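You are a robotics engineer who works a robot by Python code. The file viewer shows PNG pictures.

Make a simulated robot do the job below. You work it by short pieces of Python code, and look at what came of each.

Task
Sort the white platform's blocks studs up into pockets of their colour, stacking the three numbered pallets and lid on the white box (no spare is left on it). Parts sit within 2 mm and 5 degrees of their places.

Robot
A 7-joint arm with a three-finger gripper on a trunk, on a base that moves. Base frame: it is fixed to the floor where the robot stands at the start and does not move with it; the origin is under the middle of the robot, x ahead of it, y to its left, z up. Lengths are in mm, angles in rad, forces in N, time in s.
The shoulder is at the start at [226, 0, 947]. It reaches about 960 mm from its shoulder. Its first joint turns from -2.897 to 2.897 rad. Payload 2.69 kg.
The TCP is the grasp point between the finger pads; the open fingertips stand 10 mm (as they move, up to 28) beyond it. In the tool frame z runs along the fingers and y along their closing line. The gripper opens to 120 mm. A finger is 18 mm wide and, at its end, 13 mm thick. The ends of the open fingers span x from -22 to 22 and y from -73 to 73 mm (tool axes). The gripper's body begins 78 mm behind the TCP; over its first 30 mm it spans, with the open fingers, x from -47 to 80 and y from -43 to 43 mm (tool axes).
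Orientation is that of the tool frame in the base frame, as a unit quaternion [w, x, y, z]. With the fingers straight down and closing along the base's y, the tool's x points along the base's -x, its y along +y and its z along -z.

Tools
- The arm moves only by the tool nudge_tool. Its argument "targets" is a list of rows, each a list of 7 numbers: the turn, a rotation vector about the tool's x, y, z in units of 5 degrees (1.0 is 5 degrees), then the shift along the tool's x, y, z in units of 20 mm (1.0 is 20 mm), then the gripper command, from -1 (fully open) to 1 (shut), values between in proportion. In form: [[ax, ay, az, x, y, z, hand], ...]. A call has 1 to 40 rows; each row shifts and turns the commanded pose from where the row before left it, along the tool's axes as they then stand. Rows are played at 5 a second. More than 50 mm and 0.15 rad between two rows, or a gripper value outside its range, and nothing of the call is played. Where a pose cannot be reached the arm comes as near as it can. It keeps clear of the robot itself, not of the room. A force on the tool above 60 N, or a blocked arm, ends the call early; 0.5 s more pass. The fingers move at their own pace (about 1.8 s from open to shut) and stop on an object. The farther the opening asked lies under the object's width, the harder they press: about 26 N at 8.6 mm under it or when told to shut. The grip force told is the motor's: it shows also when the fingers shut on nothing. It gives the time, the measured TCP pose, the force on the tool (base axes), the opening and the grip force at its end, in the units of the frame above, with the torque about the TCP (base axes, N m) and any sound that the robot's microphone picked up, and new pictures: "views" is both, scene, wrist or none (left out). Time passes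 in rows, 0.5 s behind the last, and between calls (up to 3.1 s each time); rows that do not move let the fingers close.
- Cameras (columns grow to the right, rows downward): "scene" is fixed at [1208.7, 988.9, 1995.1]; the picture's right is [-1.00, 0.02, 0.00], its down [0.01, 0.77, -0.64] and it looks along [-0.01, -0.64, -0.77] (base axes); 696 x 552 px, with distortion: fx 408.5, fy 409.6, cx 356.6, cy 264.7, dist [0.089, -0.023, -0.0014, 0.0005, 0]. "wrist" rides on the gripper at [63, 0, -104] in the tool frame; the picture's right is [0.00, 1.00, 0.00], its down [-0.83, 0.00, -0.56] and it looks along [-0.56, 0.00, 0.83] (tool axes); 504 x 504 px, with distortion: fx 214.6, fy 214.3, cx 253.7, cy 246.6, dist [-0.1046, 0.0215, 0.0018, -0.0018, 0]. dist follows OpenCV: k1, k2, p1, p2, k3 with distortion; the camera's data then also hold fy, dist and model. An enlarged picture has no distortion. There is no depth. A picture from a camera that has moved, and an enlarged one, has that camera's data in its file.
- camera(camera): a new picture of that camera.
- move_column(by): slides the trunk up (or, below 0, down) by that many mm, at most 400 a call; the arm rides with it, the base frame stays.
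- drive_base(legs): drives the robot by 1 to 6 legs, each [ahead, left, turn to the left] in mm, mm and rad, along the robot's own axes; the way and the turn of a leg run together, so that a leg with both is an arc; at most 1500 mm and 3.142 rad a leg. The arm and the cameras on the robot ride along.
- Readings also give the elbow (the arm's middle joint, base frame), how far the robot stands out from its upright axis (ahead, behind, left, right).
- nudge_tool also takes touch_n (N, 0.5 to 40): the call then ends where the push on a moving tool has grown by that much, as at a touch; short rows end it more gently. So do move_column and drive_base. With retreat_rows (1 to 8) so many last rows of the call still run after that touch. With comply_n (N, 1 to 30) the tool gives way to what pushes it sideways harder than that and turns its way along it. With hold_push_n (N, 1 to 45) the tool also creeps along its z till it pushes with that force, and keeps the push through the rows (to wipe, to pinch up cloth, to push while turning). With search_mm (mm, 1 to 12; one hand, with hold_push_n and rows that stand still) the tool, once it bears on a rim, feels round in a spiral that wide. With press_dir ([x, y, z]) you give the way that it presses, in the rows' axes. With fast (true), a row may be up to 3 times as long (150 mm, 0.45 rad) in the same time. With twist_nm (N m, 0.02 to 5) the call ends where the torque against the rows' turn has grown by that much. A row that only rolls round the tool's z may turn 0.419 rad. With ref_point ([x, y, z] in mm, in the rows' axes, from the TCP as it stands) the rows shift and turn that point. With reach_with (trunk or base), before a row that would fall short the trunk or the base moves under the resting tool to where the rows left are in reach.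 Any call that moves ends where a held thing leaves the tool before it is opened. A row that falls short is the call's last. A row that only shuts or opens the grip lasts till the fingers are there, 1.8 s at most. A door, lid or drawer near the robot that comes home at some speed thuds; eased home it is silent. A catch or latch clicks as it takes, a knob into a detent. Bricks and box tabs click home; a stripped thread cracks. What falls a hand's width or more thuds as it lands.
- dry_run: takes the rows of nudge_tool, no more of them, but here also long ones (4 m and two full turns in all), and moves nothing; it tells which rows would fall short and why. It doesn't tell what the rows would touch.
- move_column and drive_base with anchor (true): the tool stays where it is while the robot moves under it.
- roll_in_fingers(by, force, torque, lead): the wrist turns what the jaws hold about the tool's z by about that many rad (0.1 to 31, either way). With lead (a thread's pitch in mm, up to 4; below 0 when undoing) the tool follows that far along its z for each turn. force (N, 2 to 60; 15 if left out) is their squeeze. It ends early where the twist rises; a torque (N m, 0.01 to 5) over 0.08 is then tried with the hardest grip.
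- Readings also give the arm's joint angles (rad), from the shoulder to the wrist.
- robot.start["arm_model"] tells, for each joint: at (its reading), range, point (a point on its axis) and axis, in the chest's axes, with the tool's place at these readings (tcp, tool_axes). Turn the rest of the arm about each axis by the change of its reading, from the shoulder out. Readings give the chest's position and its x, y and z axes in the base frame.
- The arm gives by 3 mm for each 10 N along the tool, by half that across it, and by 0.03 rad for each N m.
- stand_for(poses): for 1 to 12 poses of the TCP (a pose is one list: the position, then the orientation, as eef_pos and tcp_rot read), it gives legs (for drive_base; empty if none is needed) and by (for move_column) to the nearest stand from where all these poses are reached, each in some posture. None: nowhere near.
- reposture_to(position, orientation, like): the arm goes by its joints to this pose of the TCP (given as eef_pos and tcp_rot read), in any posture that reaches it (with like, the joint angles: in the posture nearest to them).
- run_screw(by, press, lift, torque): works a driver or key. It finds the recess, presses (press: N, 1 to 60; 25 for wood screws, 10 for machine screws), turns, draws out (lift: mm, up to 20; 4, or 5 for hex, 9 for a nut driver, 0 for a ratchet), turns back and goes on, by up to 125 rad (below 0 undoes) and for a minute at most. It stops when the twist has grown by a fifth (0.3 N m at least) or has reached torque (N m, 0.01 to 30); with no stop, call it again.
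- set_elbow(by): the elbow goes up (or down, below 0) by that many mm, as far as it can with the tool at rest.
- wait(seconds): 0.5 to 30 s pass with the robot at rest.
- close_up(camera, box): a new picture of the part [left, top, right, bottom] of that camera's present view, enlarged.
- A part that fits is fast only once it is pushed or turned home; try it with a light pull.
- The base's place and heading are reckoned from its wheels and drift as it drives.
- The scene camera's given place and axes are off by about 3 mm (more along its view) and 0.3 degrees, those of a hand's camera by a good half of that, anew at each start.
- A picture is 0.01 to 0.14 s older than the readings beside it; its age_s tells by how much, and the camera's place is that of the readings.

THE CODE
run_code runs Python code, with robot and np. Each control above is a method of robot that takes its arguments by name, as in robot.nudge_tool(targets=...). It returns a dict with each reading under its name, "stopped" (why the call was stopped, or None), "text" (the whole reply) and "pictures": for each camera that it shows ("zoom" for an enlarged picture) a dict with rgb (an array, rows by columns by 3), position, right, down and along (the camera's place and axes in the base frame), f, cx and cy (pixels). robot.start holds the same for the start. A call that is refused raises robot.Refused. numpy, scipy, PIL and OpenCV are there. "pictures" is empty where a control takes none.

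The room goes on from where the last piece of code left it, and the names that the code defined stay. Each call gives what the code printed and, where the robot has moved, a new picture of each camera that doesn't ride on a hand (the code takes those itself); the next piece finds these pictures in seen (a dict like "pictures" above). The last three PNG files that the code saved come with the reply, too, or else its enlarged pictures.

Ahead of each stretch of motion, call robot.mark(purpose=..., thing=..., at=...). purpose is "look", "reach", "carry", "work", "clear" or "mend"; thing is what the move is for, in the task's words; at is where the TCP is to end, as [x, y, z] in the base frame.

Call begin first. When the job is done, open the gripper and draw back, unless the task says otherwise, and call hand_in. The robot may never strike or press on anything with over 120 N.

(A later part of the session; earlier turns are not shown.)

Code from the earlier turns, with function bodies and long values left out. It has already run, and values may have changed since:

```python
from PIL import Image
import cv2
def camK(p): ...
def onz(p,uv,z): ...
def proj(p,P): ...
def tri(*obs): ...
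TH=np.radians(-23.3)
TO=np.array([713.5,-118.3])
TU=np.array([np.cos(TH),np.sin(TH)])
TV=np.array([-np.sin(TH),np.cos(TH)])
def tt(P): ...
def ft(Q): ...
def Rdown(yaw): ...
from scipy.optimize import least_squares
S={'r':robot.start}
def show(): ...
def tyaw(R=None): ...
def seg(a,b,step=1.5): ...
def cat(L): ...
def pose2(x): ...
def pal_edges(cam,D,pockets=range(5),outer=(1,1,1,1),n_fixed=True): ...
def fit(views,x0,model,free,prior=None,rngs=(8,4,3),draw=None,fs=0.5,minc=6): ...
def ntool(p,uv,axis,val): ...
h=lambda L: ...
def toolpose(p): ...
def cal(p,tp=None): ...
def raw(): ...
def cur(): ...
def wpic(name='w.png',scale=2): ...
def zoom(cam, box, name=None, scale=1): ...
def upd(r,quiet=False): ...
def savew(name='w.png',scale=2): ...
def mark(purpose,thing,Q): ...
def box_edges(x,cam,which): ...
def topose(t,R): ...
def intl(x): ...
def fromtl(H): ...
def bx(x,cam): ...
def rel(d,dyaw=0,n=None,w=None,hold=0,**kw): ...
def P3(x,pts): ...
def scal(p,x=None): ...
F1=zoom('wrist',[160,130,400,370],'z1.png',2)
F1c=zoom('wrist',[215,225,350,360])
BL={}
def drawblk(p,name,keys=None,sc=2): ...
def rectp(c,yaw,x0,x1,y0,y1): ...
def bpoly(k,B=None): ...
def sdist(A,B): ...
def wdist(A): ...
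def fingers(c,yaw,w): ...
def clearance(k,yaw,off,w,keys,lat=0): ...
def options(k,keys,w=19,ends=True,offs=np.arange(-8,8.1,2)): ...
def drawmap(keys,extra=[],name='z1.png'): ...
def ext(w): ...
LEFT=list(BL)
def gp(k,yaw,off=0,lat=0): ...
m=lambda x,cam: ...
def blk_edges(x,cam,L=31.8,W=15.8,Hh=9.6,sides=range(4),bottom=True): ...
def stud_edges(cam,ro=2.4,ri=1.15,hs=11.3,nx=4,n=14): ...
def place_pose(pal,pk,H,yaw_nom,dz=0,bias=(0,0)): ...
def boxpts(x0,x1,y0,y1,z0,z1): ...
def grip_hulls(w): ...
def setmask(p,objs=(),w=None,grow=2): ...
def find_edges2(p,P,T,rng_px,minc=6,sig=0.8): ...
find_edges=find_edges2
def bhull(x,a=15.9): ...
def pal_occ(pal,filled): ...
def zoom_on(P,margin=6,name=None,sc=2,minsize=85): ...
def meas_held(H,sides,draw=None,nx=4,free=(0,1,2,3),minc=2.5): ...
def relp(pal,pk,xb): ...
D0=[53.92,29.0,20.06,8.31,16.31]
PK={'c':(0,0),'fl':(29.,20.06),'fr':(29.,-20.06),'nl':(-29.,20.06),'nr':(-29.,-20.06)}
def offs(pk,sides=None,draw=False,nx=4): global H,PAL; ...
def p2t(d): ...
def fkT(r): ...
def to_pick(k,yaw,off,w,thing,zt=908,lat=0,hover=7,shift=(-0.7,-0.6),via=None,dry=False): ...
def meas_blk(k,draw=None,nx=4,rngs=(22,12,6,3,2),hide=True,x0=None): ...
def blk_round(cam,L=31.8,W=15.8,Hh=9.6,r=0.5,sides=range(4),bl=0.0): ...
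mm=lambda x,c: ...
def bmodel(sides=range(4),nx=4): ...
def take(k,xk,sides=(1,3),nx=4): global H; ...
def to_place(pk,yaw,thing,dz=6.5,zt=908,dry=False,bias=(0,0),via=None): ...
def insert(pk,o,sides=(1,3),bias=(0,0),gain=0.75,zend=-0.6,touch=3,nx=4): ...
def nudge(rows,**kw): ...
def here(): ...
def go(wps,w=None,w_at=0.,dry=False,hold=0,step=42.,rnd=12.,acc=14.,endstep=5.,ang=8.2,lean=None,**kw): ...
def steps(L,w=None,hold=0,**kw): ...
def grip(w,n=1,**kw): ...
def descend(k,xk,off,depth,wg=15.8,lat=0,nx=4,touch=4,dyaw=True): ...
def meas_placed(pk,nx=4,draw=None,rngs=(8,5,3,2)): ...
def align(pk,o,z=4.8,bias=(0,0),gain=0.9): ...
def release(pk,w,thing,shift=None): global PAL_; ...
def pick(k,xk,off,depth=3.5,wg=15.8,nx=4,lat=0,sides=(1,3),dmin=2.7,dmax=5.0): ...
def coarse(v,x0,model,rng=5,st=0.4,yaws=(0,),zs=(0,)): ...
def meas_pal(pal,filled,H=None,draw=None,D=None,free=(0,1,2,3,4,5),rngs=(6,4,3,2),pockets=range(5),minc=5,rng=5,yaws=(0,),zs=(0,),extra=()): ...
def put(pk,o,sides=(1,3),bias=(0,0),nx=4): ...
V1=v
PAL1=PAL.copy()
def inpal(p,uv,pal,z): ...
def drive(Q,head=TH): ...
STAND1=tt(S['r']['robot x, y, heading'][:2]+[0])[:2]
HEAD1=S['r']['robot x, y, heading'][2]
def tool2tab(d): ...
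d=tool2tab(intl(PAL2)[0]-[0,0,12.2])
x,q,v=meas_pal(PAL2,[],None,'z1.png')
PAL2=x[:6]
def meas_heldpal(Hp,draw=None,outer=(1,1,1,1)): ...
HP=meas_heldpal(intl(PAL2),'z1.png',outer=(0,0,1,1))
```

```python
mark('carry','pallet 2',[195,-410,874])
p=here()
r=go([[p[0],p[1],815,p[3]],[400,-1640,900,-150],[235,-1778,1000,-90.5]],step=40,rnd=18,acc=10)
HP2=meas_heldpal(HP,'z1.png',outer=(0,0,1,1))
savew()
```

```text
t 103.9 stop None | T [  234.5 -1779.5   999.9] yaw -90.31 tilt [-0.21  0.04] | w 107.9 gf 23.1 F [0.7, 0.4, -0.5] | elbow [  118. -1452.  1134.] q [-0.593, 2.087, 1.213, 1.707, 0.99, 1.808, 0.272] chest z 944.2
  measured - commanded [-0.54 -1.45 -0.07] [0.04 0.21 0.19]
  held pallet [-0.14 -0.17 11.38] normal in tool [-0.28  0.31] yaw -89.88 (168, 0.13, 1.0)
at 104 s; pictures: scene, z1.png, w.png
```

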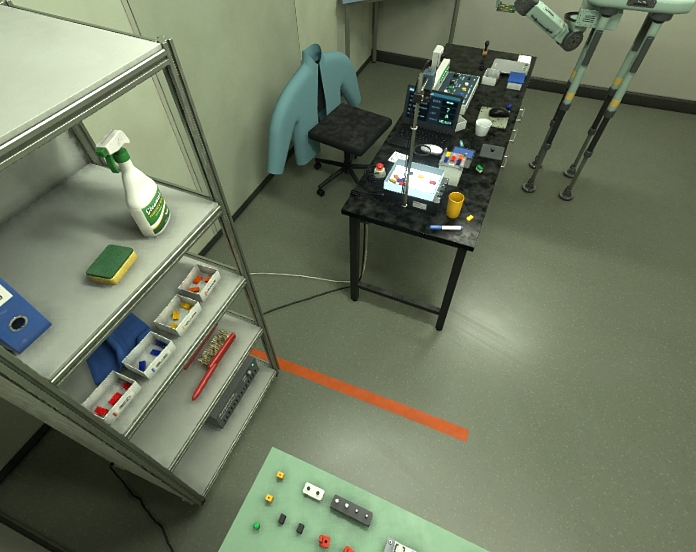

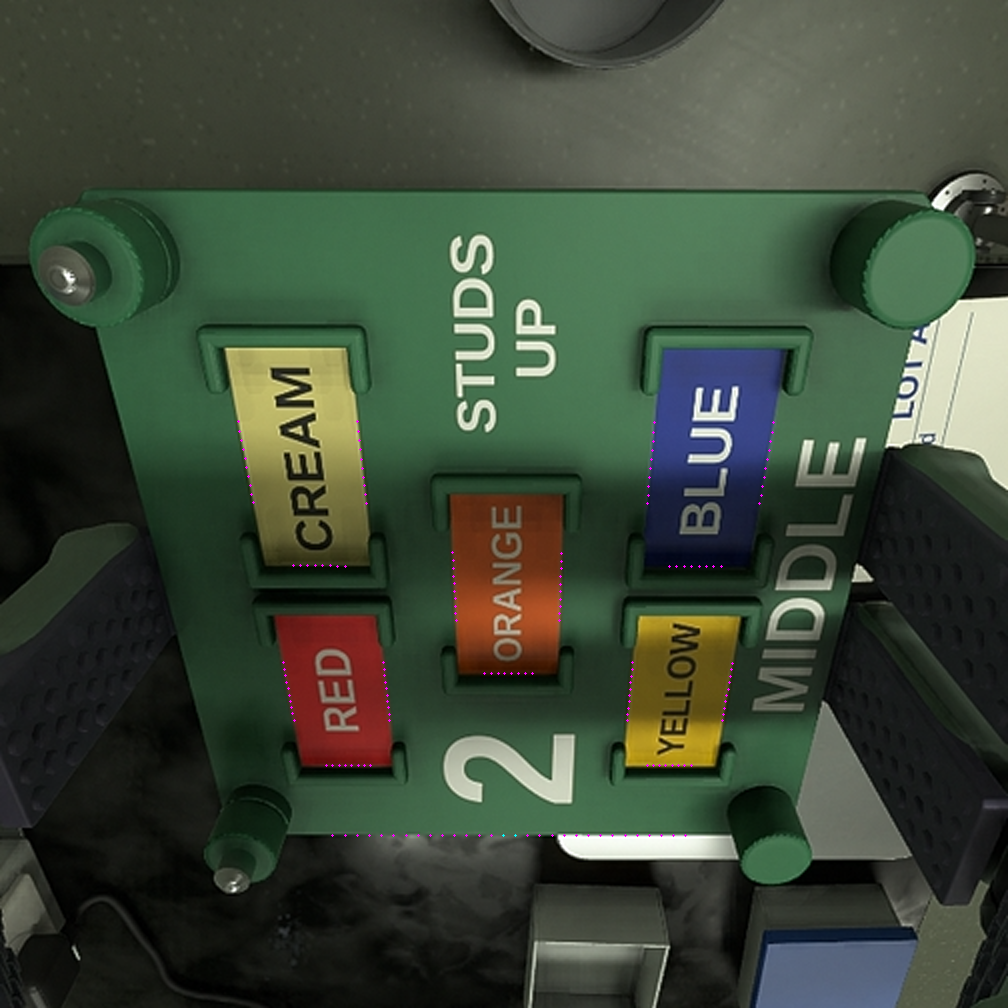

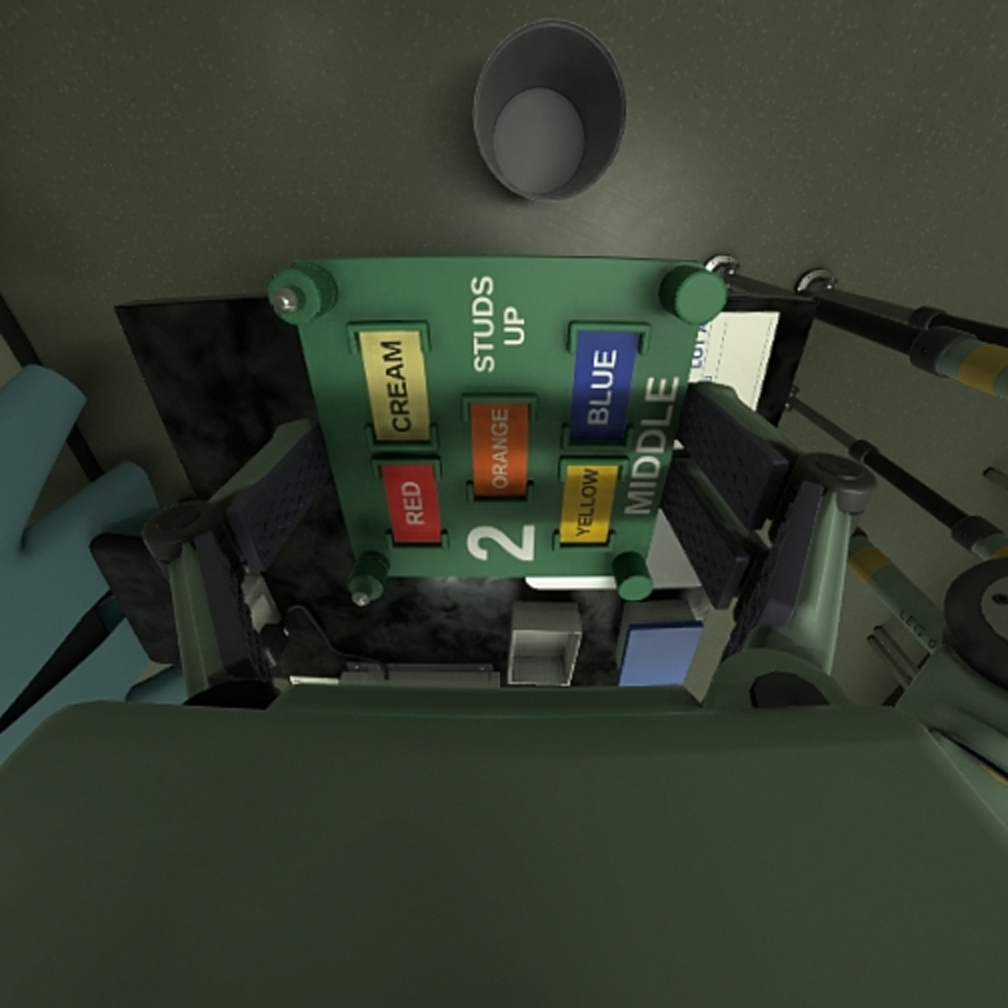

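```python
HP=HP2
r=drive(STAND1,HEAD1)
savew()
HP2=meas_heldpal(HP,None,outer=(0,0,1,1))
N1=zoom('wrist',[195,255,305,365],'z1.png',2)
```

```text
[-65.60528070444423, 1116.6085155424314, 0.018000000000000016]
t 112.9 stop None | T [ 195.4 -674.8 1001. ] yaw -90.54 tilt [0.01 0.16] | w 107.9 gf 22.6 F [-0.2, 0.1, -1.2] | elbow [  79. -347. 1135.] q [-0.592, 2.089, 1.213, 1.707, 0.991, 1.808, 0.276] chest z 943.7
  robot at [-421.67 -478.62    0.  ] -1.3944809701384797
  held pallet [-0.23 -0.19 11.38] normal in tool [-0.42  0.2 ] yaw -89.84 (170, 0.16, 1.0)
at 113 s; pictures: scene, w.png, z1.png
```

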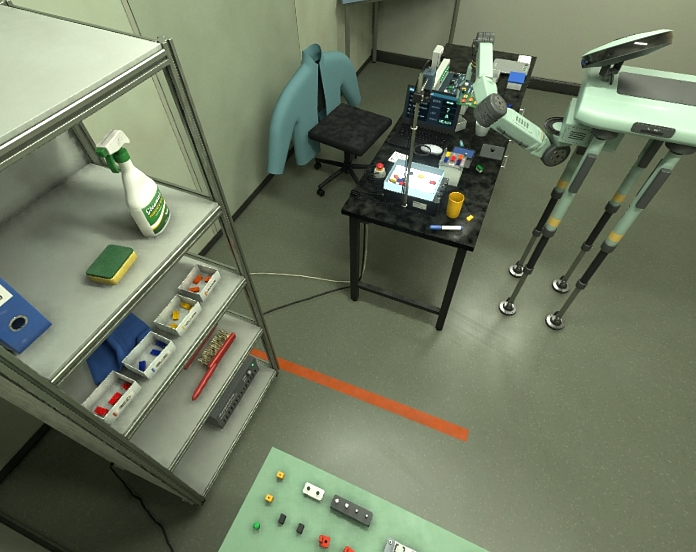

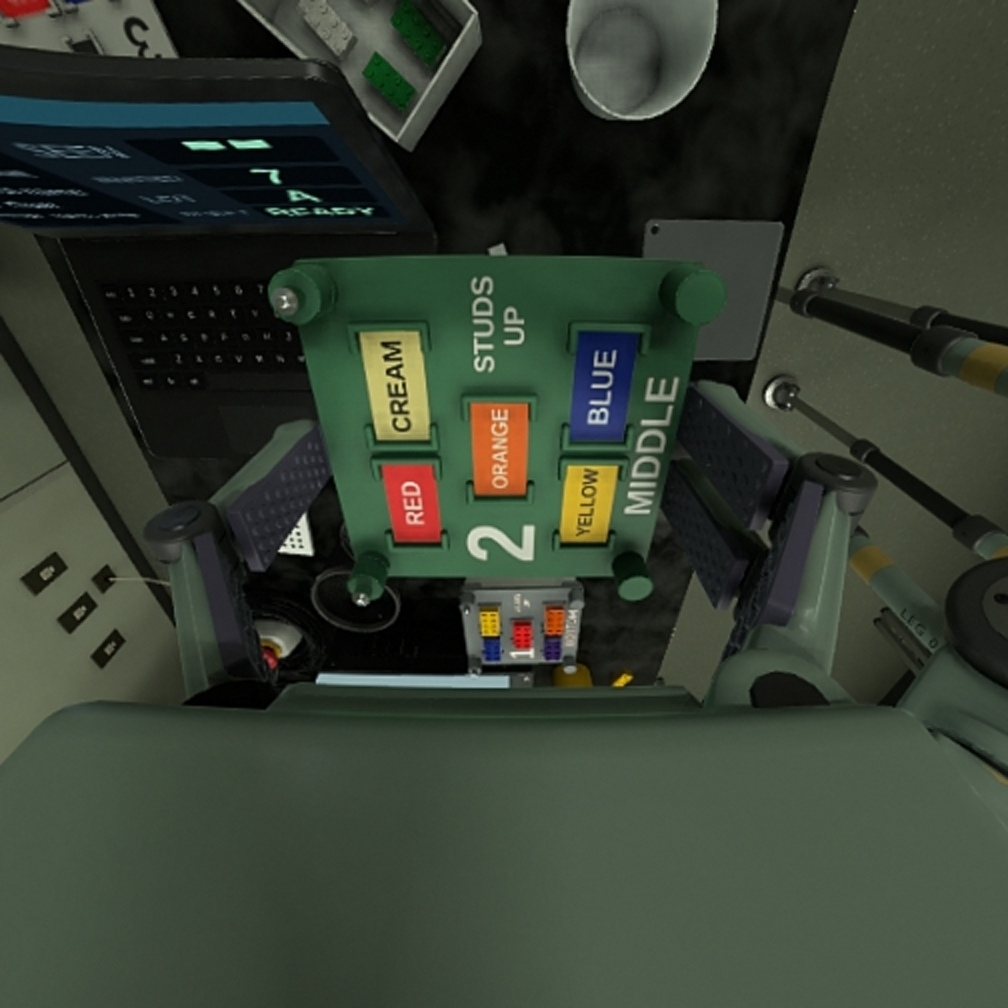

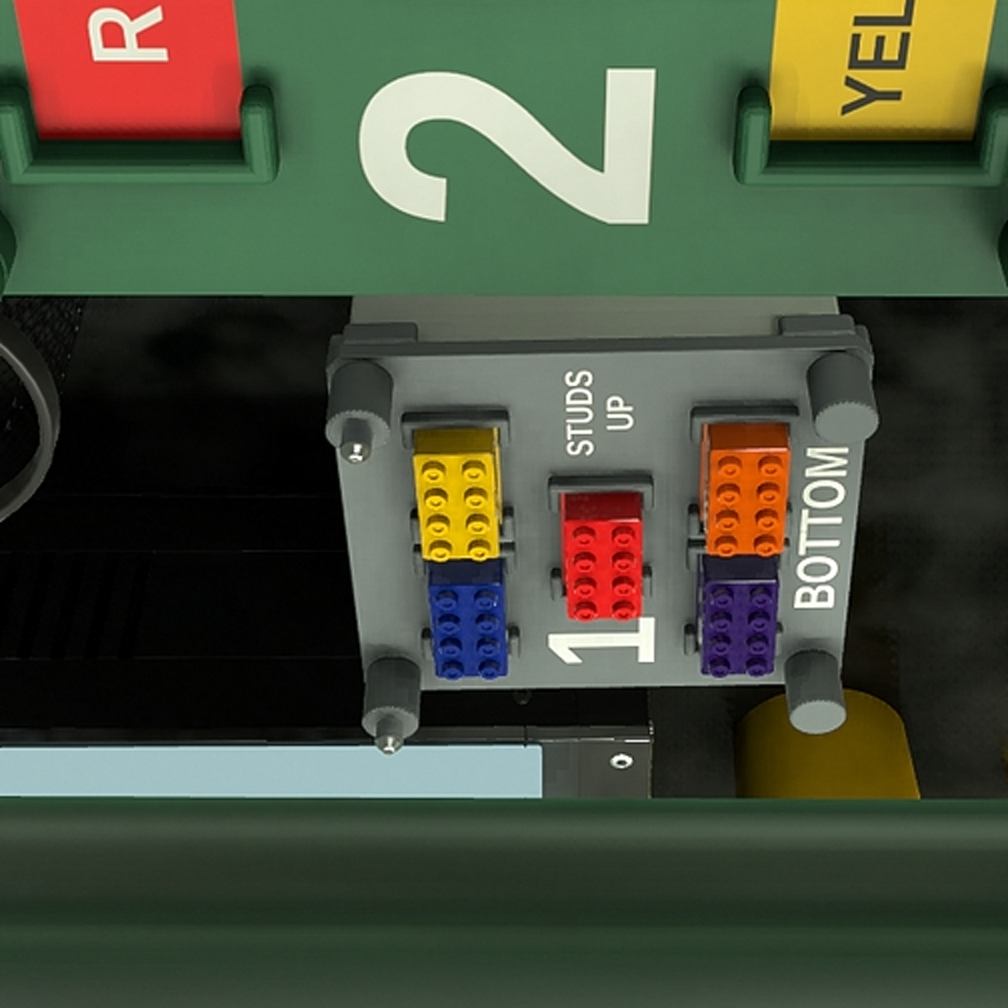

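```python
def circ(c,r,n=20,a0=0,a1=2*np.pi):
    a=np.linspace(a0,a1,n,endpoint=False);return np.array(c,float)+r*np.c_[np.cos(a),np.sin(a),0*a],np.c_[-np.sin(a),np.cos(a),0*a]
def full_model(offsets,pr=6.0,ph=13.0,pp=47.0):
    def mdl(x,cam):
        o=[pal_edges(cam,D0,pockets=[])]
        for k,d in offsets.items():
            for i in range(4):
                for j in(-1,1): o.append(circ((PK[k][0]+d[0]+4*j,PK[k][1]+d[1]+(i-1.5)*8,11.36),1.06,8))
        return cat(o)
    return mdl
OFF1=dict(fr=(0.25,-0.27),c=(-0.37,0.25),nl=(-0.13,0.35),nr=(-0.4,-0.2),fl=(-0.25,-0.3))
c=tt(onz(N1,h([(604,574)])[0],855.4));print(c)
x0=np.r_[c[:2],844.1,0,0,0]
x0=coarse(N1,x0,full_model(OFF1),2,0.3,yaws=np.arange(-3,3.1,.5));print(x0)
xa,q=fit([N1],x0,full_model(OFF1),[0,1,2,3],rngs=(4,3,2),minc=4,draw='z1.png');print(xa,q)
xb_,q=fit([N1],x0,full_model(OFF1),[0,1,3],rngs=(4,3,2),minc=4);print(xb_,q)
def inobj(p,pal):
    t,R=pose2(pal);K,d,Rc,c=camK(p);q=dict(p);q['position']=R.T@(c-t);q['right'],q['down'],q['along']=Rc@R;return q
a_,b_=inobj(N1,xa),inobj(V1,PAL1)
for n,u1,u2 in [('pin R',(356,454),(145,873)),('pin L',(389,744),(753,913)),('post R',(846,418),(141,223)),('post L',(817,713),(869,286)),('pinpost R',(358,420),(151,856)),('pinpost L',(390,718),(749,895))]:
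    print(n,tri((a_,h(u1)),(b_,h(u2))))
N2=zoom('wrist',[0,0,130,130],'z2.png',2)
```

```text
[ 181.68 -406.42  855.4 ]
[ 182.08 -406.62  844.1     1.      0.      0.  ]
[ 182.23 -408.28  845.35    1.13    0.      0.  ] (258, 0.18, 0.98)
[ 182.1  -406.66  844.1     1.21    0.      0.  ] (260, 0.27, 0.95)
pin R (array([ 46.28, -46.89,  19.04]), [0.07, 0.07])
pin L (array([46.57, 46.75, 18.72]), [0.32, 0.32])
post R (array([-47.24, -46.94,  12.46]), [0.05, 0.05])
post L (array([-46.86,  47.  ,  12.82]), [0.16, 0.16])
pinpost R (array([ 47.07, -47.19,  11.49]), [0.63, 0.63])
pinpost L (array([46.95, 46.94, 12.51]), [0.1, 0.1])
at 113 s; pictures: z1.png, z2.png
```

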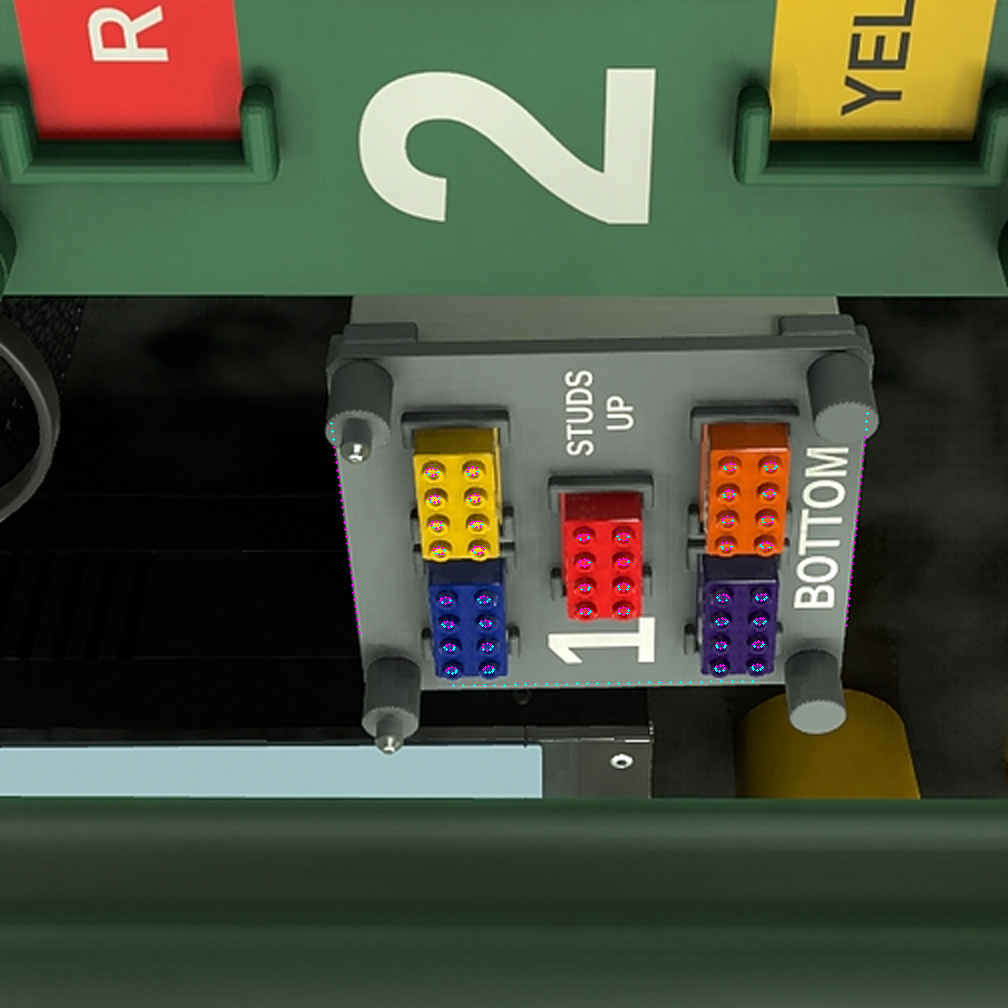

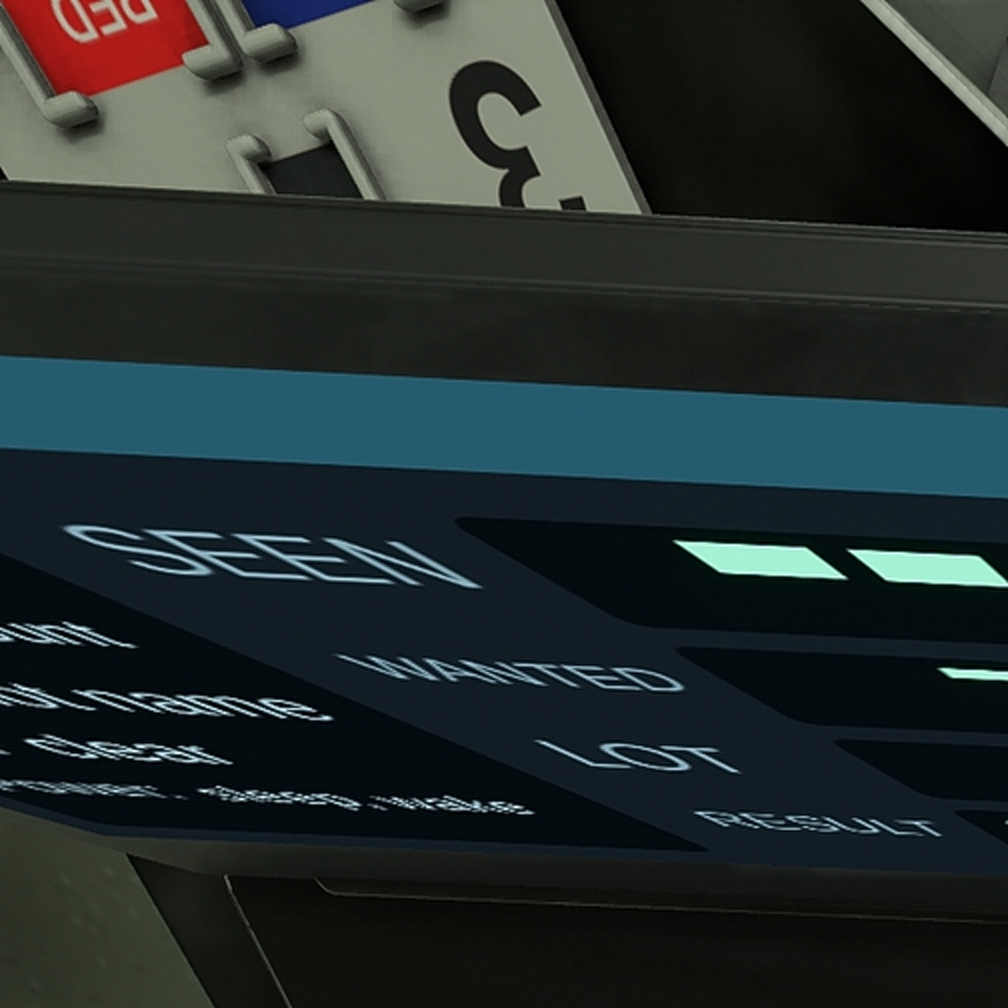

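```python
def blob(p,uv,rad=9):
    g=p['rgb'].astype(float).mean(2);u,v=np.array(uv,float)
    for _ in range(4):
        Y,X=np.mgrid[:504,:504];m=(X-u)**2+(Y-v)**2<rad*rad;w=np.clip(g-np.percentile(g[m],40)-8,0,40)*m;u,v=(w*X).sum()/w.sum(),(w*Y).sum()/w.sum()
    return np.array([u,v])
V1o=inobj(V1,PAL1);V1o['rgb']=V1['rgb']
PAL1f=PAL1.copy();PAL1f[4:]=0
WASH=np.array([inpal(V1,blob(V1,uv),PAL1f,740.5-PAL1f[2]) for uv in h([(20,29),(31,295),(72,544)])]);print(WASH)
print('box foot in pallet frame',inpal(V1,h([(220,59),(767,107)]),PAL1f,740.1-PAL1f[2]))
def anchor(xm,xr):
    """move the table frame so that the thing measured at xm reads xr"""
    global TH,TO,TU,TV
    Pm=ft(np.array(xm[:3],float))[:2];dy=xm[3]-xr[3];TH=TH+np.radians(dy)
    TU=np.array([np.cos(TH),np.sin(TH)]);TV=np.array([-np.sin(TH),np.cos(TH)]);TO=Pm-xr[0]*TU-xr[1]*TV;S['yaw']-=dy
REF=np.array([195.1,-410.0,844.1,0.5,0,0])
anchor([182.17,-407.5,844.1,1.15],REF);show();print(tt(S['r']['robot x, y, heading'][:2]+[0]))
def stack_pose(pal,Hp,dz):
    a=np.degrees(np.arctan2(Hp[1][1,0],Hp[1][0,0]));yaw=pal[3]+a
    o=Rdown(np.radians(yaw))@Hp[0];return np.r_[np.array(pal[:3])-o+[0,0,dz],yaw]
HP=HP2;tg=stack_pose(REF,HP,30);print(tg)
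mark('carry','pallet 2',tg-[0,0,13,0])
r=go([[tg[0],tg[1]-25,912,tg[3]],[tg[0],tg[1],903,tg[3]],tg],step=36,rnd=9,acc=10,endstep=3)
savew()
O1_=zoom('wrist',[150,50,350,250],'z1.png',2)
```

```text
[[ -50.61  -84.87 -103.67]
 [  -4.37  -85.31 -103.67]
 [  45.31  -79.34 -103.67]]
box foot in pallet frame [[ -48.48  -49.61 -104.07]
 [ -48.39   49.12 -104.07]]
t 112.9 stop None | T [ 205.3 -677.4 1001. ] yaw -91.19 tilt [0.01 0.16] | w 107.9 gf 22.6 F [-0.2, 0.1, -1.2] | elbow [  92. -348. 1135.] q [-0.592, 2.089, 1.213, 1.707, 0.991, 1.808, 0.276] chest z 943.7
[-409.51 -474.27    0.  ]
[ 194.92 -410.24  885.48  -89.34]
t 115.7 stop None | T [ 195.1 -409.   884.7] yaw -89.42 tilt [-0.37  0.09] | w 107.9 gf 22.5 F [0.2, 0.7, -1.1] | elbow [ -57. -164. 1058.] q [-1.332, 1.855, 1.243, 2.068, 1.155, 1.71, 0.712] chest z 943.7
  measured - commanded [ 0.19  1.21 -0.75] [ 0.09  0.37 -0.09]
at 116 s; pictures: scene, w.png, z1.png
```

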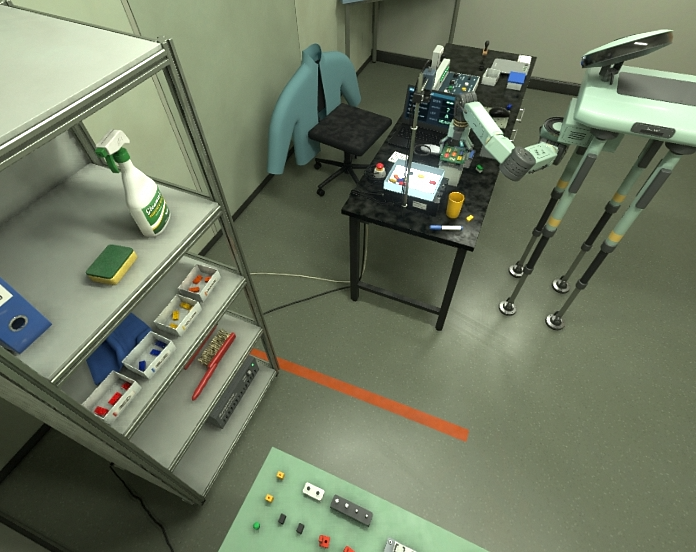

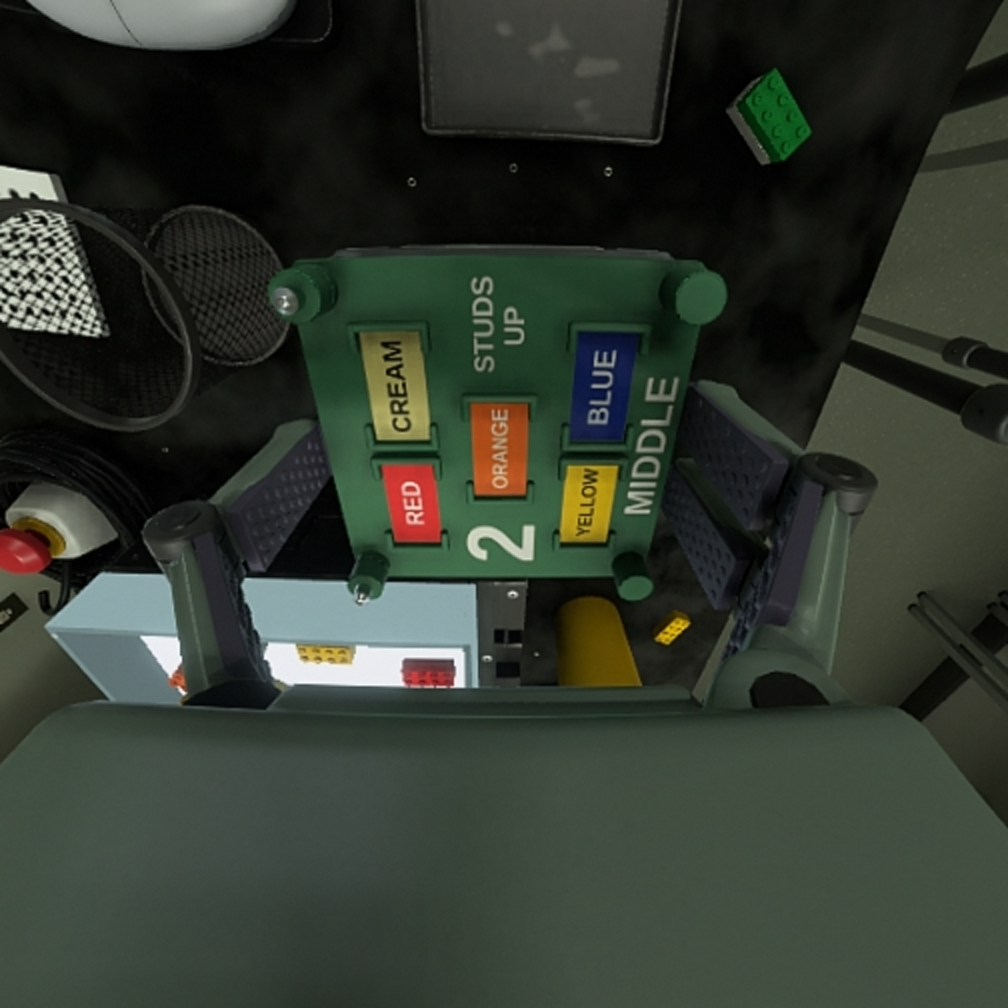

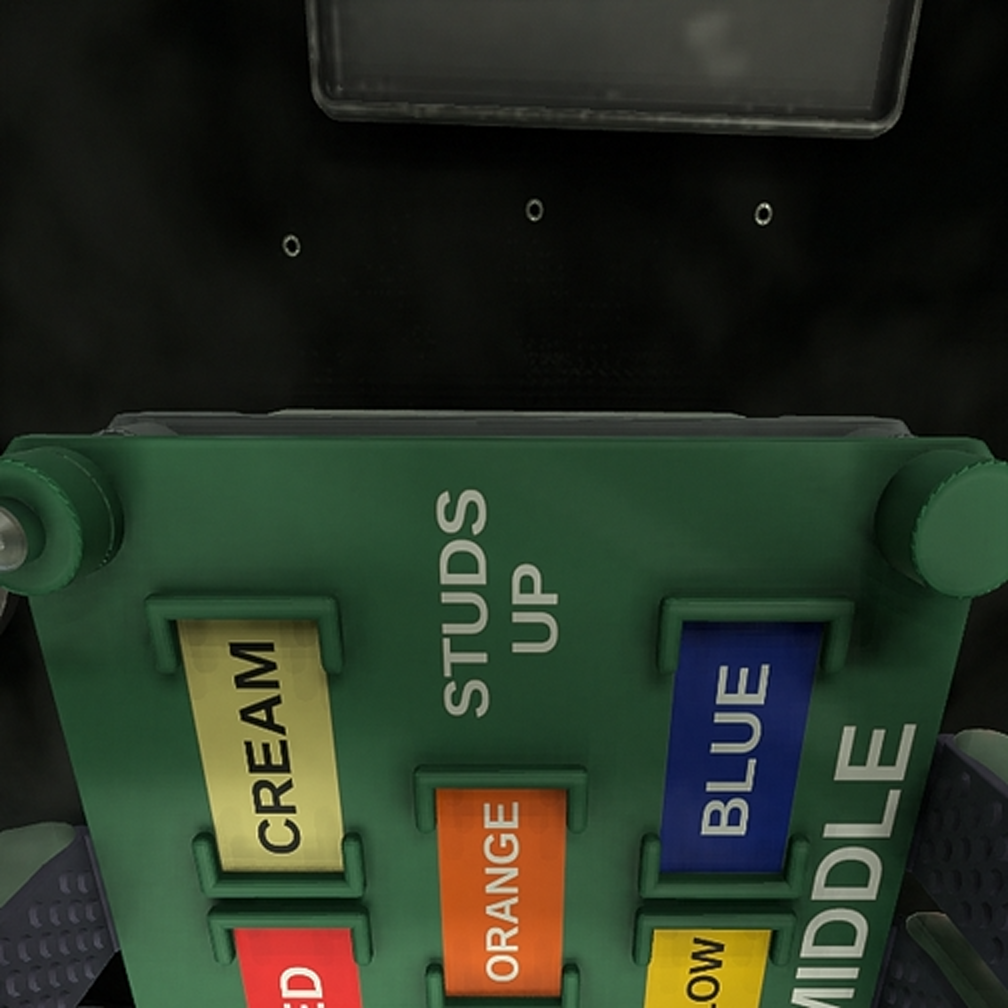

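```python
def by_washers(ref,name=None):
    Wp=P3(ref,WASH);v=zoom_on(Wp,22,name);uv0=proj(v,Wp)
    g=cv2.GaussianBlur(v['rgb'].astype(np.float32).mean(2),(0,0),4);best=max(((sum(g[int(a[1]+dy),int(a[0]+dx)] for a in uv0),dx,dy) for dx in range(-30,31) for dy in range(-30,31)))
    uv=np.array([blob(v,a+best[1:],12) for a in uv0])
    s=least_squares(lambda y:(proj(v,P3(np.r_[y[0],y[1],y[2],y[3],0,0],WASH))-uv).ravel(),np.array(ref[:4]));return np.r_[s.x,0,0],np.abs(s.fun).max()
def lower_edge(low,name=None):
    # near edge of the plate under the held one: its silhouette is the side's lower edge
    t,R=pose2(low);cam=R.T@(S['w']['position']-t);ax=int(np.argmax(np.abs(cam[:2])));sg_=np.sign(cam[ax])
    def mdl(x,c):
        a=np.linspace(-30,30,40);P=np.zeros((40,3));P[:,ax]=sg_*53.95;P[:,1-ax]=a;P[:,2]=-3.8;T=np.zeros((40,3));T[:,1-ax]=1;return P,T
    v=zoom_on(P3(low,boxpts(-56,56,-56,56,0,0)[np.sign(boxpts(-56,56,-56,56,0,0)[:,ax])==sg_]),4)
    im=cv2.resize(v['rgb'],None,fx=2,fy=2,interpolation=cv2.INTER_CUBIC).astype(float);im=(255*np.clip(im/140,0,1)**.7).astype(np.uint8)
    out=[(54,51),(51,54),(-51,54),(-54,51),(-54,-51),(-51,-54),(51,-54),(54,-51)]
    for z in (0,-4):
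        q=proj(v,P3(low,[(a,b,z) for a,b in out]))*2+.5
        for a in q: cv2.circle(im,tuple(np.round(a*8).astype(int)),12,(255,0,255) if z==0 else (0,255,255),-1,cv2.LINE_AA,3)
    Image.fromarray(im).save(name or 'z2.png')
low,e=by_washers(REF);print(low,e)
HP=meas_heldpal(HP,None,outer=(0,0,1,1));up=fromtl(HP);print(up,'offset',up-low)
lower_edge(low)
zs=zoom('scene',[432,140,480,182],'z1.png')
```

```text
[ 194.11 -408.82  844.03    0.35    0.      0.  ] 0.08018743050229205
  held pallet [-0.24 -0.18 11.35] normal in tool [-0.36  0.24] yaw -89.82 (170, 0.16, 1.0)
[ 195.21 -408.79  873.37    0.4    -0.33    0.28] offset [ 1.1   0.03 29.34  0.05 -0.33  0.28]
at 116 s; pictures: z2.png, z1.png
```

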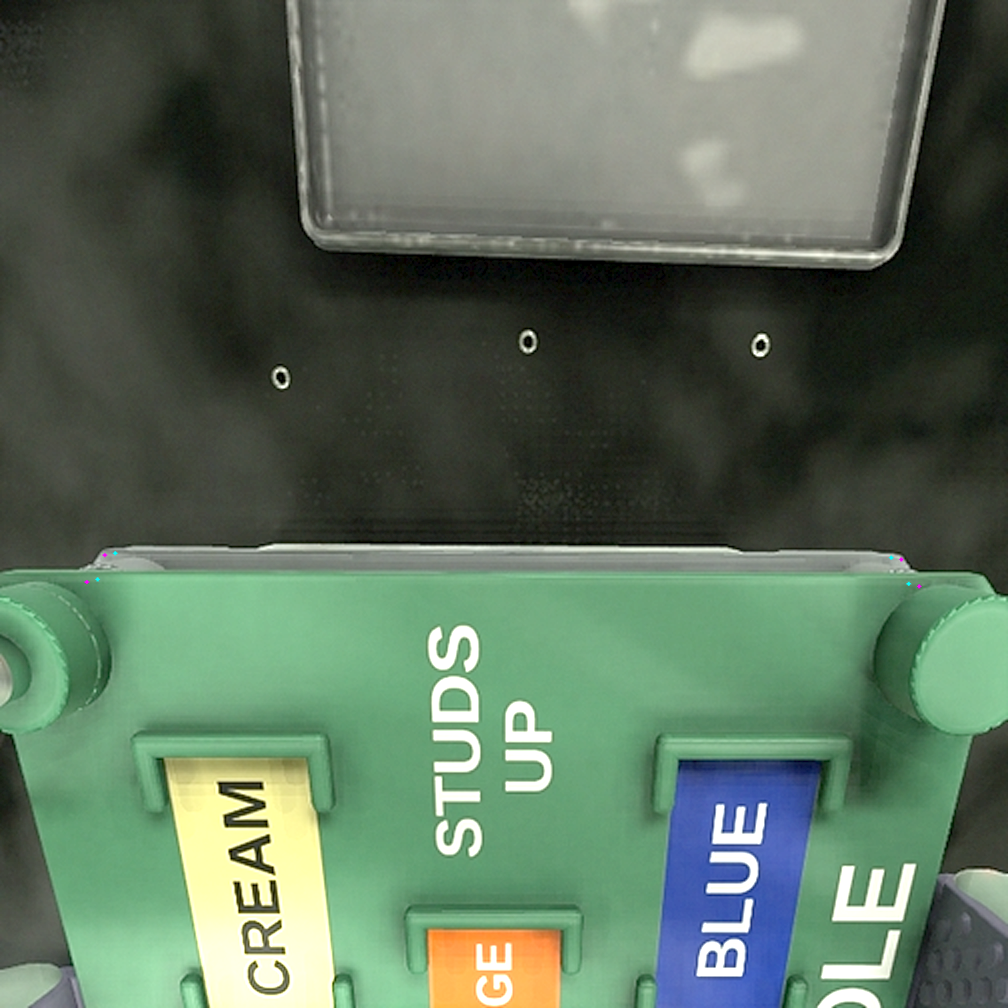

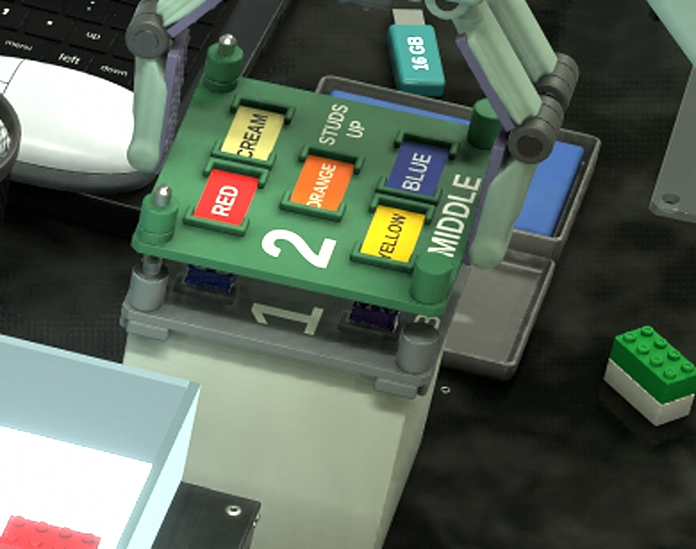

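```python
r=steps([[-0.85,-0.1,-2.2,0]]+[[0,0,-2.2,0]]*3+[[0,0,-1.5,0]]*3,touch_n=7)
low,e=by_washers(low);print(low,e)
HP=meas_heldpal(HP,None,outer=(0,0,1,1));up=fromtl(HP);print(up,'offset',up-low)
zs=zoom('scene',[432,140,480,182],'z1.png')
```

```text
t 117.4 stop None | T [ 194.9 -410.   873.7] yaw -89.58 tilt [-0.01  0.06] | w 107.9 gf 22.9 F [0.3, -0.7, 3.0] | elbow [ -59. -159. 1053.] q [-1.335, 1.843, 1.262, 2.091, 1.18, 1.693, 0.705] chest z 943.8
  measured - commanded [ 0.75 -0.03  1.77] [ 0.03 -0.1  -0.21]
[ 194.42 -409.35  844.81    0.29    0.      0.  ] 0.2093011126366946
  held pallet [-0.22 -0.2  11.37] normal in tool [-0.29  0.3 ] yaw -89.82 (170, 0.17, 1.0)
[ 195.06 -409.77  862.35    0.24   -0.33   -0.16] offset [ 0.65 -0.42 17.54 -0.05 -0.33 -0.16]
at 117 s; pictures: scene, z1.png
```

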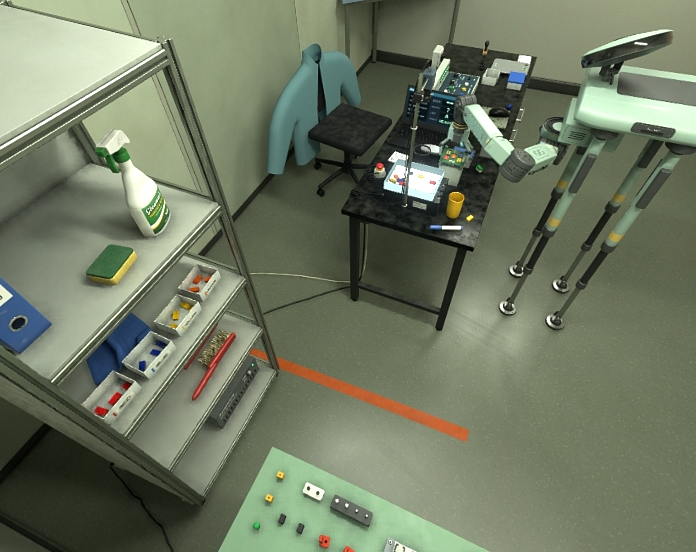

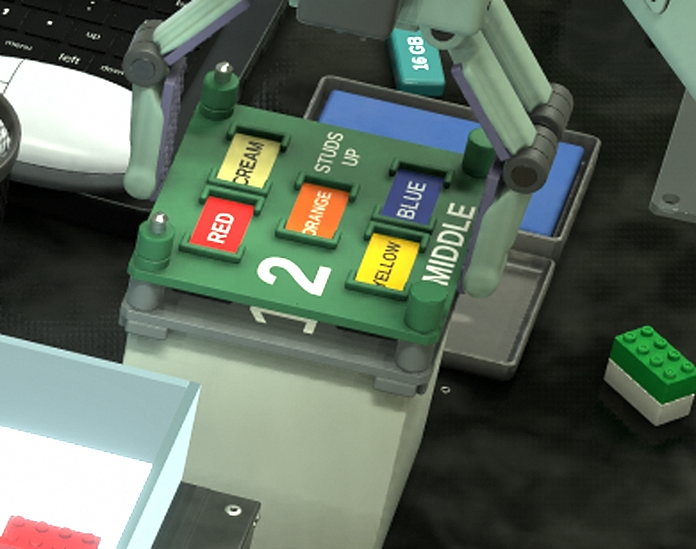

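```python
print(LEFT)
def show_opts(keys,ks=None,w=21):
    for k in ks or keys: options(k,keys,w=w,offs=np.arange(-10,10.1,1))
show_opts(LEFT);drawmap(LEFT)
for rem in (['O3','C','R1','Y1'],['O1','C','R1','Y1'],['O1','C','R1','Y1','B2'],['O1','C','R1','Y1','B2','R2'],['O3','C','R1','Y1','B3']):
    print('without',rem);show_opts([k for k in LEFT if k not in rem])
```

```text
['R1', 'C', 'R2', 'O3', 'B3', 'B2', 'O1', 'Y2', 'Y1', 'G']
R1  W yaw    0 off   9:  12.2 wall | W yaw -180 off -10:  12.9 wall | E yaw   90:  -6.5 wall | E yaw  -90:  -6.6 wall
C   W yaw  137 off -10:  -4.1 B2   | W yaw  -43 off  -5:  -2.4 R2   | E yaw -133:  -7.4 R2   | E yaw   47:   0.5 B2  
R2  W yaw    8 off  -8:  -9.7 C    | W yaw -172 off   8:  -8.6 B3   | E yaw   98: -15.6 B3   | E yaw  -82:  -9.2 O3  
O3  W yaw  -15 off   5:   0.3 wall | W yaw  165 off -10:  -1.8 wall | E yaw   75:  -5.0 R2   | E yaw -105:  -5.3 wall
B3  W yaw  -12 off -10:  -8.4 R2   | W yaw  168 off  -8:  -2.0 Y2   | E yaw   78:  -9.9 Y2   | E yaw -102:  -5.4 R2  
B2  W yaw   46 off   0:  -9.6 R2   | W yaw -134 off  -6: -10.1 O1   | E yaw  136: -12.9 C    | E yaw  -44: -12.9 Y2  
O1  W yaw  137 off  -1:  -7.6 Y2   | W yaw  -43 off   3:   0.6 wall | E yaw -133: -10.7 Y2   | E yaw   47: -12.5 wall
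Y2  W yaw   -9 off   0:  -7.5 O1   | W yaw  171 off  -1:  -7.1 wall | E yaw   81: -15.2 wall | E yaw  -99: -17.9 B2  
Y1  W yaw   -3 off  -5:  19.8 wall | W yaw  177 off   3:  20.0 R1   | E yaw   87:   6.1 G    | E yaw  -93:   6.2 G   
G   W yaw   -8 off   5:  12.7 wall | W yaw  172 off  -7:  13.9 C    | E yaw   82:  -1.8 Y1   | E yaw  -98:  -1.8 Y1  
without ['O3', 'C', 'R1', 'Y1']
R2  W yaw    8 off -10:  -8.1 B2   | W yaw -172 off  10:  -6.6 B3   | E yaw   98: -15.6 B3   | E yaw  -82:  -3.4 B3  
B3  W yaw  -12 off -10:  -8.4 R2   | W yaw  168 off  -8:  -2.0 Y2   | E yaw   78:  -9.9 Y2   | E yaw -102:  -5.4 R2  
B2  W yaw   46 off   0:  -9.6 R2   | W yaw -134 off  -6: -10.1 O1   | E yaw  136: -12.7 Y2   | E yaw  -44: -12.9 Y2  
O1  W yaw  137 off  -1:  -7.6 Y2   | W yaw  -43 off   3:   0.6 wall | E yaw -133: -10.7 Y2   | E yaw   47: -12.5 wall
Y2  W yaw   -9 off   0:  -7.5 O1   | W yaw  171 off  -1:  -7.1 wall | E yaw   81: -15.2 wall | E yaw  -99: -17.9 B2  
G   W yaw   -8 off -10:  14.7 wall | W yaw  172 off  10:  16.4 wall | E yaw   82:  13.6 wall | E yaw  -98:  20.2 wall
without ['O1', 'C', 'R1', 'Y1']
R2  W yaw    8 off -10:  -8.1 B2   | W yaw -172 off   8:  -8.6 B3   | E yaw   98: -15.6 B3   | E yaw  -82:  -9.2 O3  
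O3  W yaw  -15 off   5:   0.3 wall | W yaw  165 off -10:  -1.8 wall | E yaw   75:  -5.0 R2   | E yaw -105:  -5.3 wall
B3  W yaw  -12 off -10:  -8.4 R2   | W yaw  168 off  -8:  -2.0 Y2   | E yaw   78:  -9.9 Y2   | E yaw -102:  -5.4 R2  
B2  W yaw   46 off -10:  -3.4 R2   | W yaw -134 off  -9:  -7.2 R2   | E yaw  136: -12.7 Y2   | E yaw  -44: -12.9 Y2  
Y2  W yaw   -9 off   3:  -4.9 B2   | W yaw  171 off  -1:  -7.1 wall | E yaw   81: -15.2 wall | E yaw  -99: -17.9 B2  
G   W yaw   -8 off -10:  14.7 wall | W yaw  172 off  10:  16.4 wall | E yaw   82:  13.6 wall | E yaw  -98:  20.2 wall
without ['O1', 'C', 'R1', 'Y1', 'B2']
R2  W yaw    8 off  -8:   3.5 O3   | W yaw -172 off   8:  -8.6 B3   | E yaw   98: -15.6 B3   | E yaw  -82:  -9.2 O3  
O3  W yaw  -15 off   5:   0.3 wall | W yaw  165 off -10:  -1.8 wall | E yaw   75:  -5.0 R2   | E yaw -105:  -5.3 wall
B3  W yaw  -12 off -10:  -8.4 R2   | W yaw  168 off  -8:  -2.0 Y2   | E yaw   78:  -9.9 Y2   | E yaw -102:  -5.4 R2  
Y2  W yaw   -9 off  -3:   1.9 wall | W yaw  171 off  -1:  -7.1 wall | E yaw   81: -15.2 wall | E yaw  -99: -13.3 wall
G   W yaw   -8 off -10:  14.7 wall | W yaw  172 off  10:  16.4 wall | E yaw   82:  13.6 wall | E yaw  -98:  20.2 wall
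without ['O1', 'C', 'R1', 'Y1', 'B2', 'R2']
O3  W yaw  -15 off  10:   1.5 wall | W yaw  165 off -10:  -1.8 wall | E yaw   75:   7.3 wall | E yaw -105:  -5.3 wall
B3  W yaw  -12 off  -6:  -1.6 wall | W yaw  168 off  -7:  -1.6 wall | E yaw   78:  -9.9 Y2   | E yaw -102:  -3.4 wall
Y2  W yaw   -9 off  -3:   1.9 wall | W yaw  171 off  -1:  -7.1 wall | E yaw   81: -15.2 wall | E yaw  -99: -13.3 wall
G   W yaw   -8 off -10:  14.7 wall | W yaw  172 off  10:  16.4 wall | E yaw   82:  13.6 wall | E yaw  -98:  20.2 wall
without ['O3', 'C', 'R1', 'Y1', 'B3']
R2  W yaw    8 off -10:  -8.1 B2   | W yaw -172 off  10:  -0.1 B2   | E yaw   98: -11.4 B2   | E yaw  -82:  -2.7 B2  
B2  W yaw   46 off   0:  -9.6 R2   | W yaw -134 off  -6: -10.1 O1   | E yaw  136: -12.7 Y2   | E yaw  -44: -12.9 Y2  
O1  W yaw  137 off  -1:  -7.6 Y2   | W yaw  -43 off   3:   0.6 wall | E yaw -133: -10.7 Y2   | E yaw   47: -12.5 wall
Y2  W yaw   -9 off   0:  -7.5 O1   | W yaw  171 off   0:  -6.1 wall | E yaw   81: -15.2 wall | E yaw  -99: -17.9 B2  
G   W yaw   -8 off -10:  14.7 wall | W yaw  172 off  10:  16.4 wall | E yaw   82:  13.6 wall | E yaw  -98:  20.2 wall
at 117 s; pictures: z1.png
```

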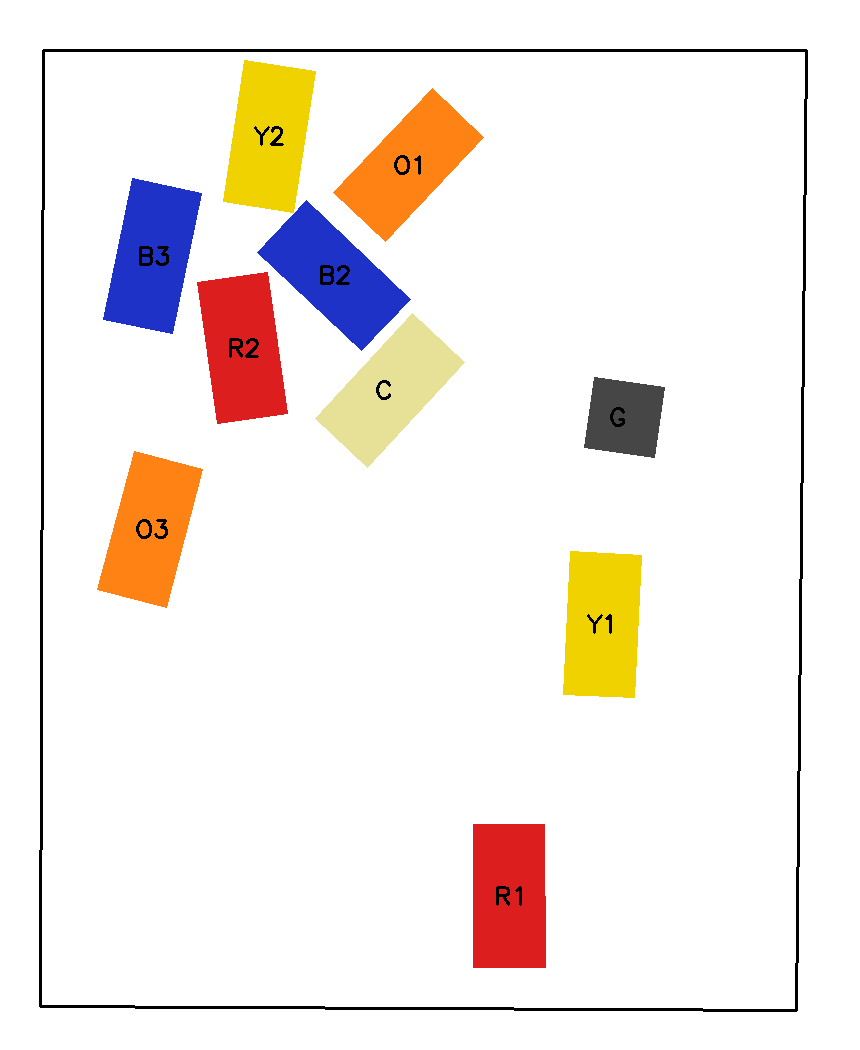

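```python
def old_frame(f):
    global TH,TO,TU,TV
    sv=(TH,TO,TU,TV);TH=np.radians(-23.3);TO=np.array([713.5,-118.3]);TU=np.array([np.cos(TH),np.sin(TH)]);TV=np.array([-np.sin(TH),np.cos(TH)])
    try: return f()
    finally: TH,TO,TU,TV=sv
def wallfit():
    z=826.6;o={}
    for nm,A,B,v in [('far',(427,-280),(427,-268),F1c),('far2',(427,-235),(427,-226),F1c),('far3',(427,-160),(427,-135),F1c),('left',(370,-129),(420,-129),F1),('right',(240,-297),(420,-299),F1)]:
        P,T=seg(ft(np.r_[A,z]),ft(np.r_[B,z]),2);v=dict(v);v.pop('mask',None);e,n,ok=find_edges(v,P,T,8,minc=15)
        Q=tt(onz(v,e[ok],z));print(nm,ok.sum(),Q[0,:2],Q[-1,:2])
old_frame(wallfit)
y=BL['C'][3]-90
for off in (0,-1,-2,-3): print('C',off,[(lat,round(clearance('C',y,off,37,LEFT,lat)[0],1),clearance('C',y,off,37,LEFT,lat)[1]) for lat in(-1,0,1)])
y2=BL['O1'][3]-180
for off in (1,2,3,4): print('O1',off,[(lat,round(clearance('O1',y2,off,20.5,LEFT,lat)[0],1),clearance('O1',y2,off,20.5,LEFT,lat)[1]) for lat in(0,.6,1.2)])
y3=BL['B2'][3]
drawmap(LEFT,[fingers(gp('C',y,-1.7,0),y,37),fingers(gp('O1',y2,2.5,.8),y2,20.5),fingers(gp('B2',y3,-17,.8),y3,20.5)])
```

```text
far 5 [ 426.51 -279.96] [ 426.77 -267.99]
far2 4 [ 426.88 -235.  ] [ 427.03 -226.  ]
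far3 12 [ 427.58 -159.92] [ 427.8  -134.85]
left 24 [ 369.77 -129.56] [ 419.61 -129.89]
right 90 [ 240.02 -297.11] [ 420.07 -299.28]
C 0 [(-1, np.float64(-0.5), 'B2'), (0, np.float64(0.5), 'B2'), (1, np.float64(1.2), 'O1')]
C -1 [(-1, np.float64(-0.5), 'B2'), (0, np.float64(0.5), 'B2'), (1, np.float64(1.5), 'B2')]
C -2 [(-1, np.float64(-0.5), 'B2'), (0, np.float64(0.5), 'B2'), (1, np.float64(1.5), 'B2')]
C -3 [(-1, np.float64(-0.5), 'B2'), (0, np.float64(0.5), 'B2'), (1, np.float64(1.5), 'B2')]
O1 1 [(0, np.float64(0.0), 'Y2'), (0.6, np.float64(0.4), 'B2'), (1.2, np.float64(0.4), 'B2')]
O1 2 [(0, np.float64(0.6), 'Y2'), (0.6, np.float64(1.1), 'Y2'), (1.2, np.float64(1.4), 'B2')]
O1 3 [(0, np.float64(0.8), 'wall'), (0.6, np.float64(1.2), 'wall'), (1.2, np.float64(1.6), 'wall')]
O1 4 [(0, np.float64(0.1), 'wall'), (0.6, np.float64(0.5), 'wall'), (1.2, np.float64(0.9), 'wall')]
at 117 s; pictures: z1.png
```

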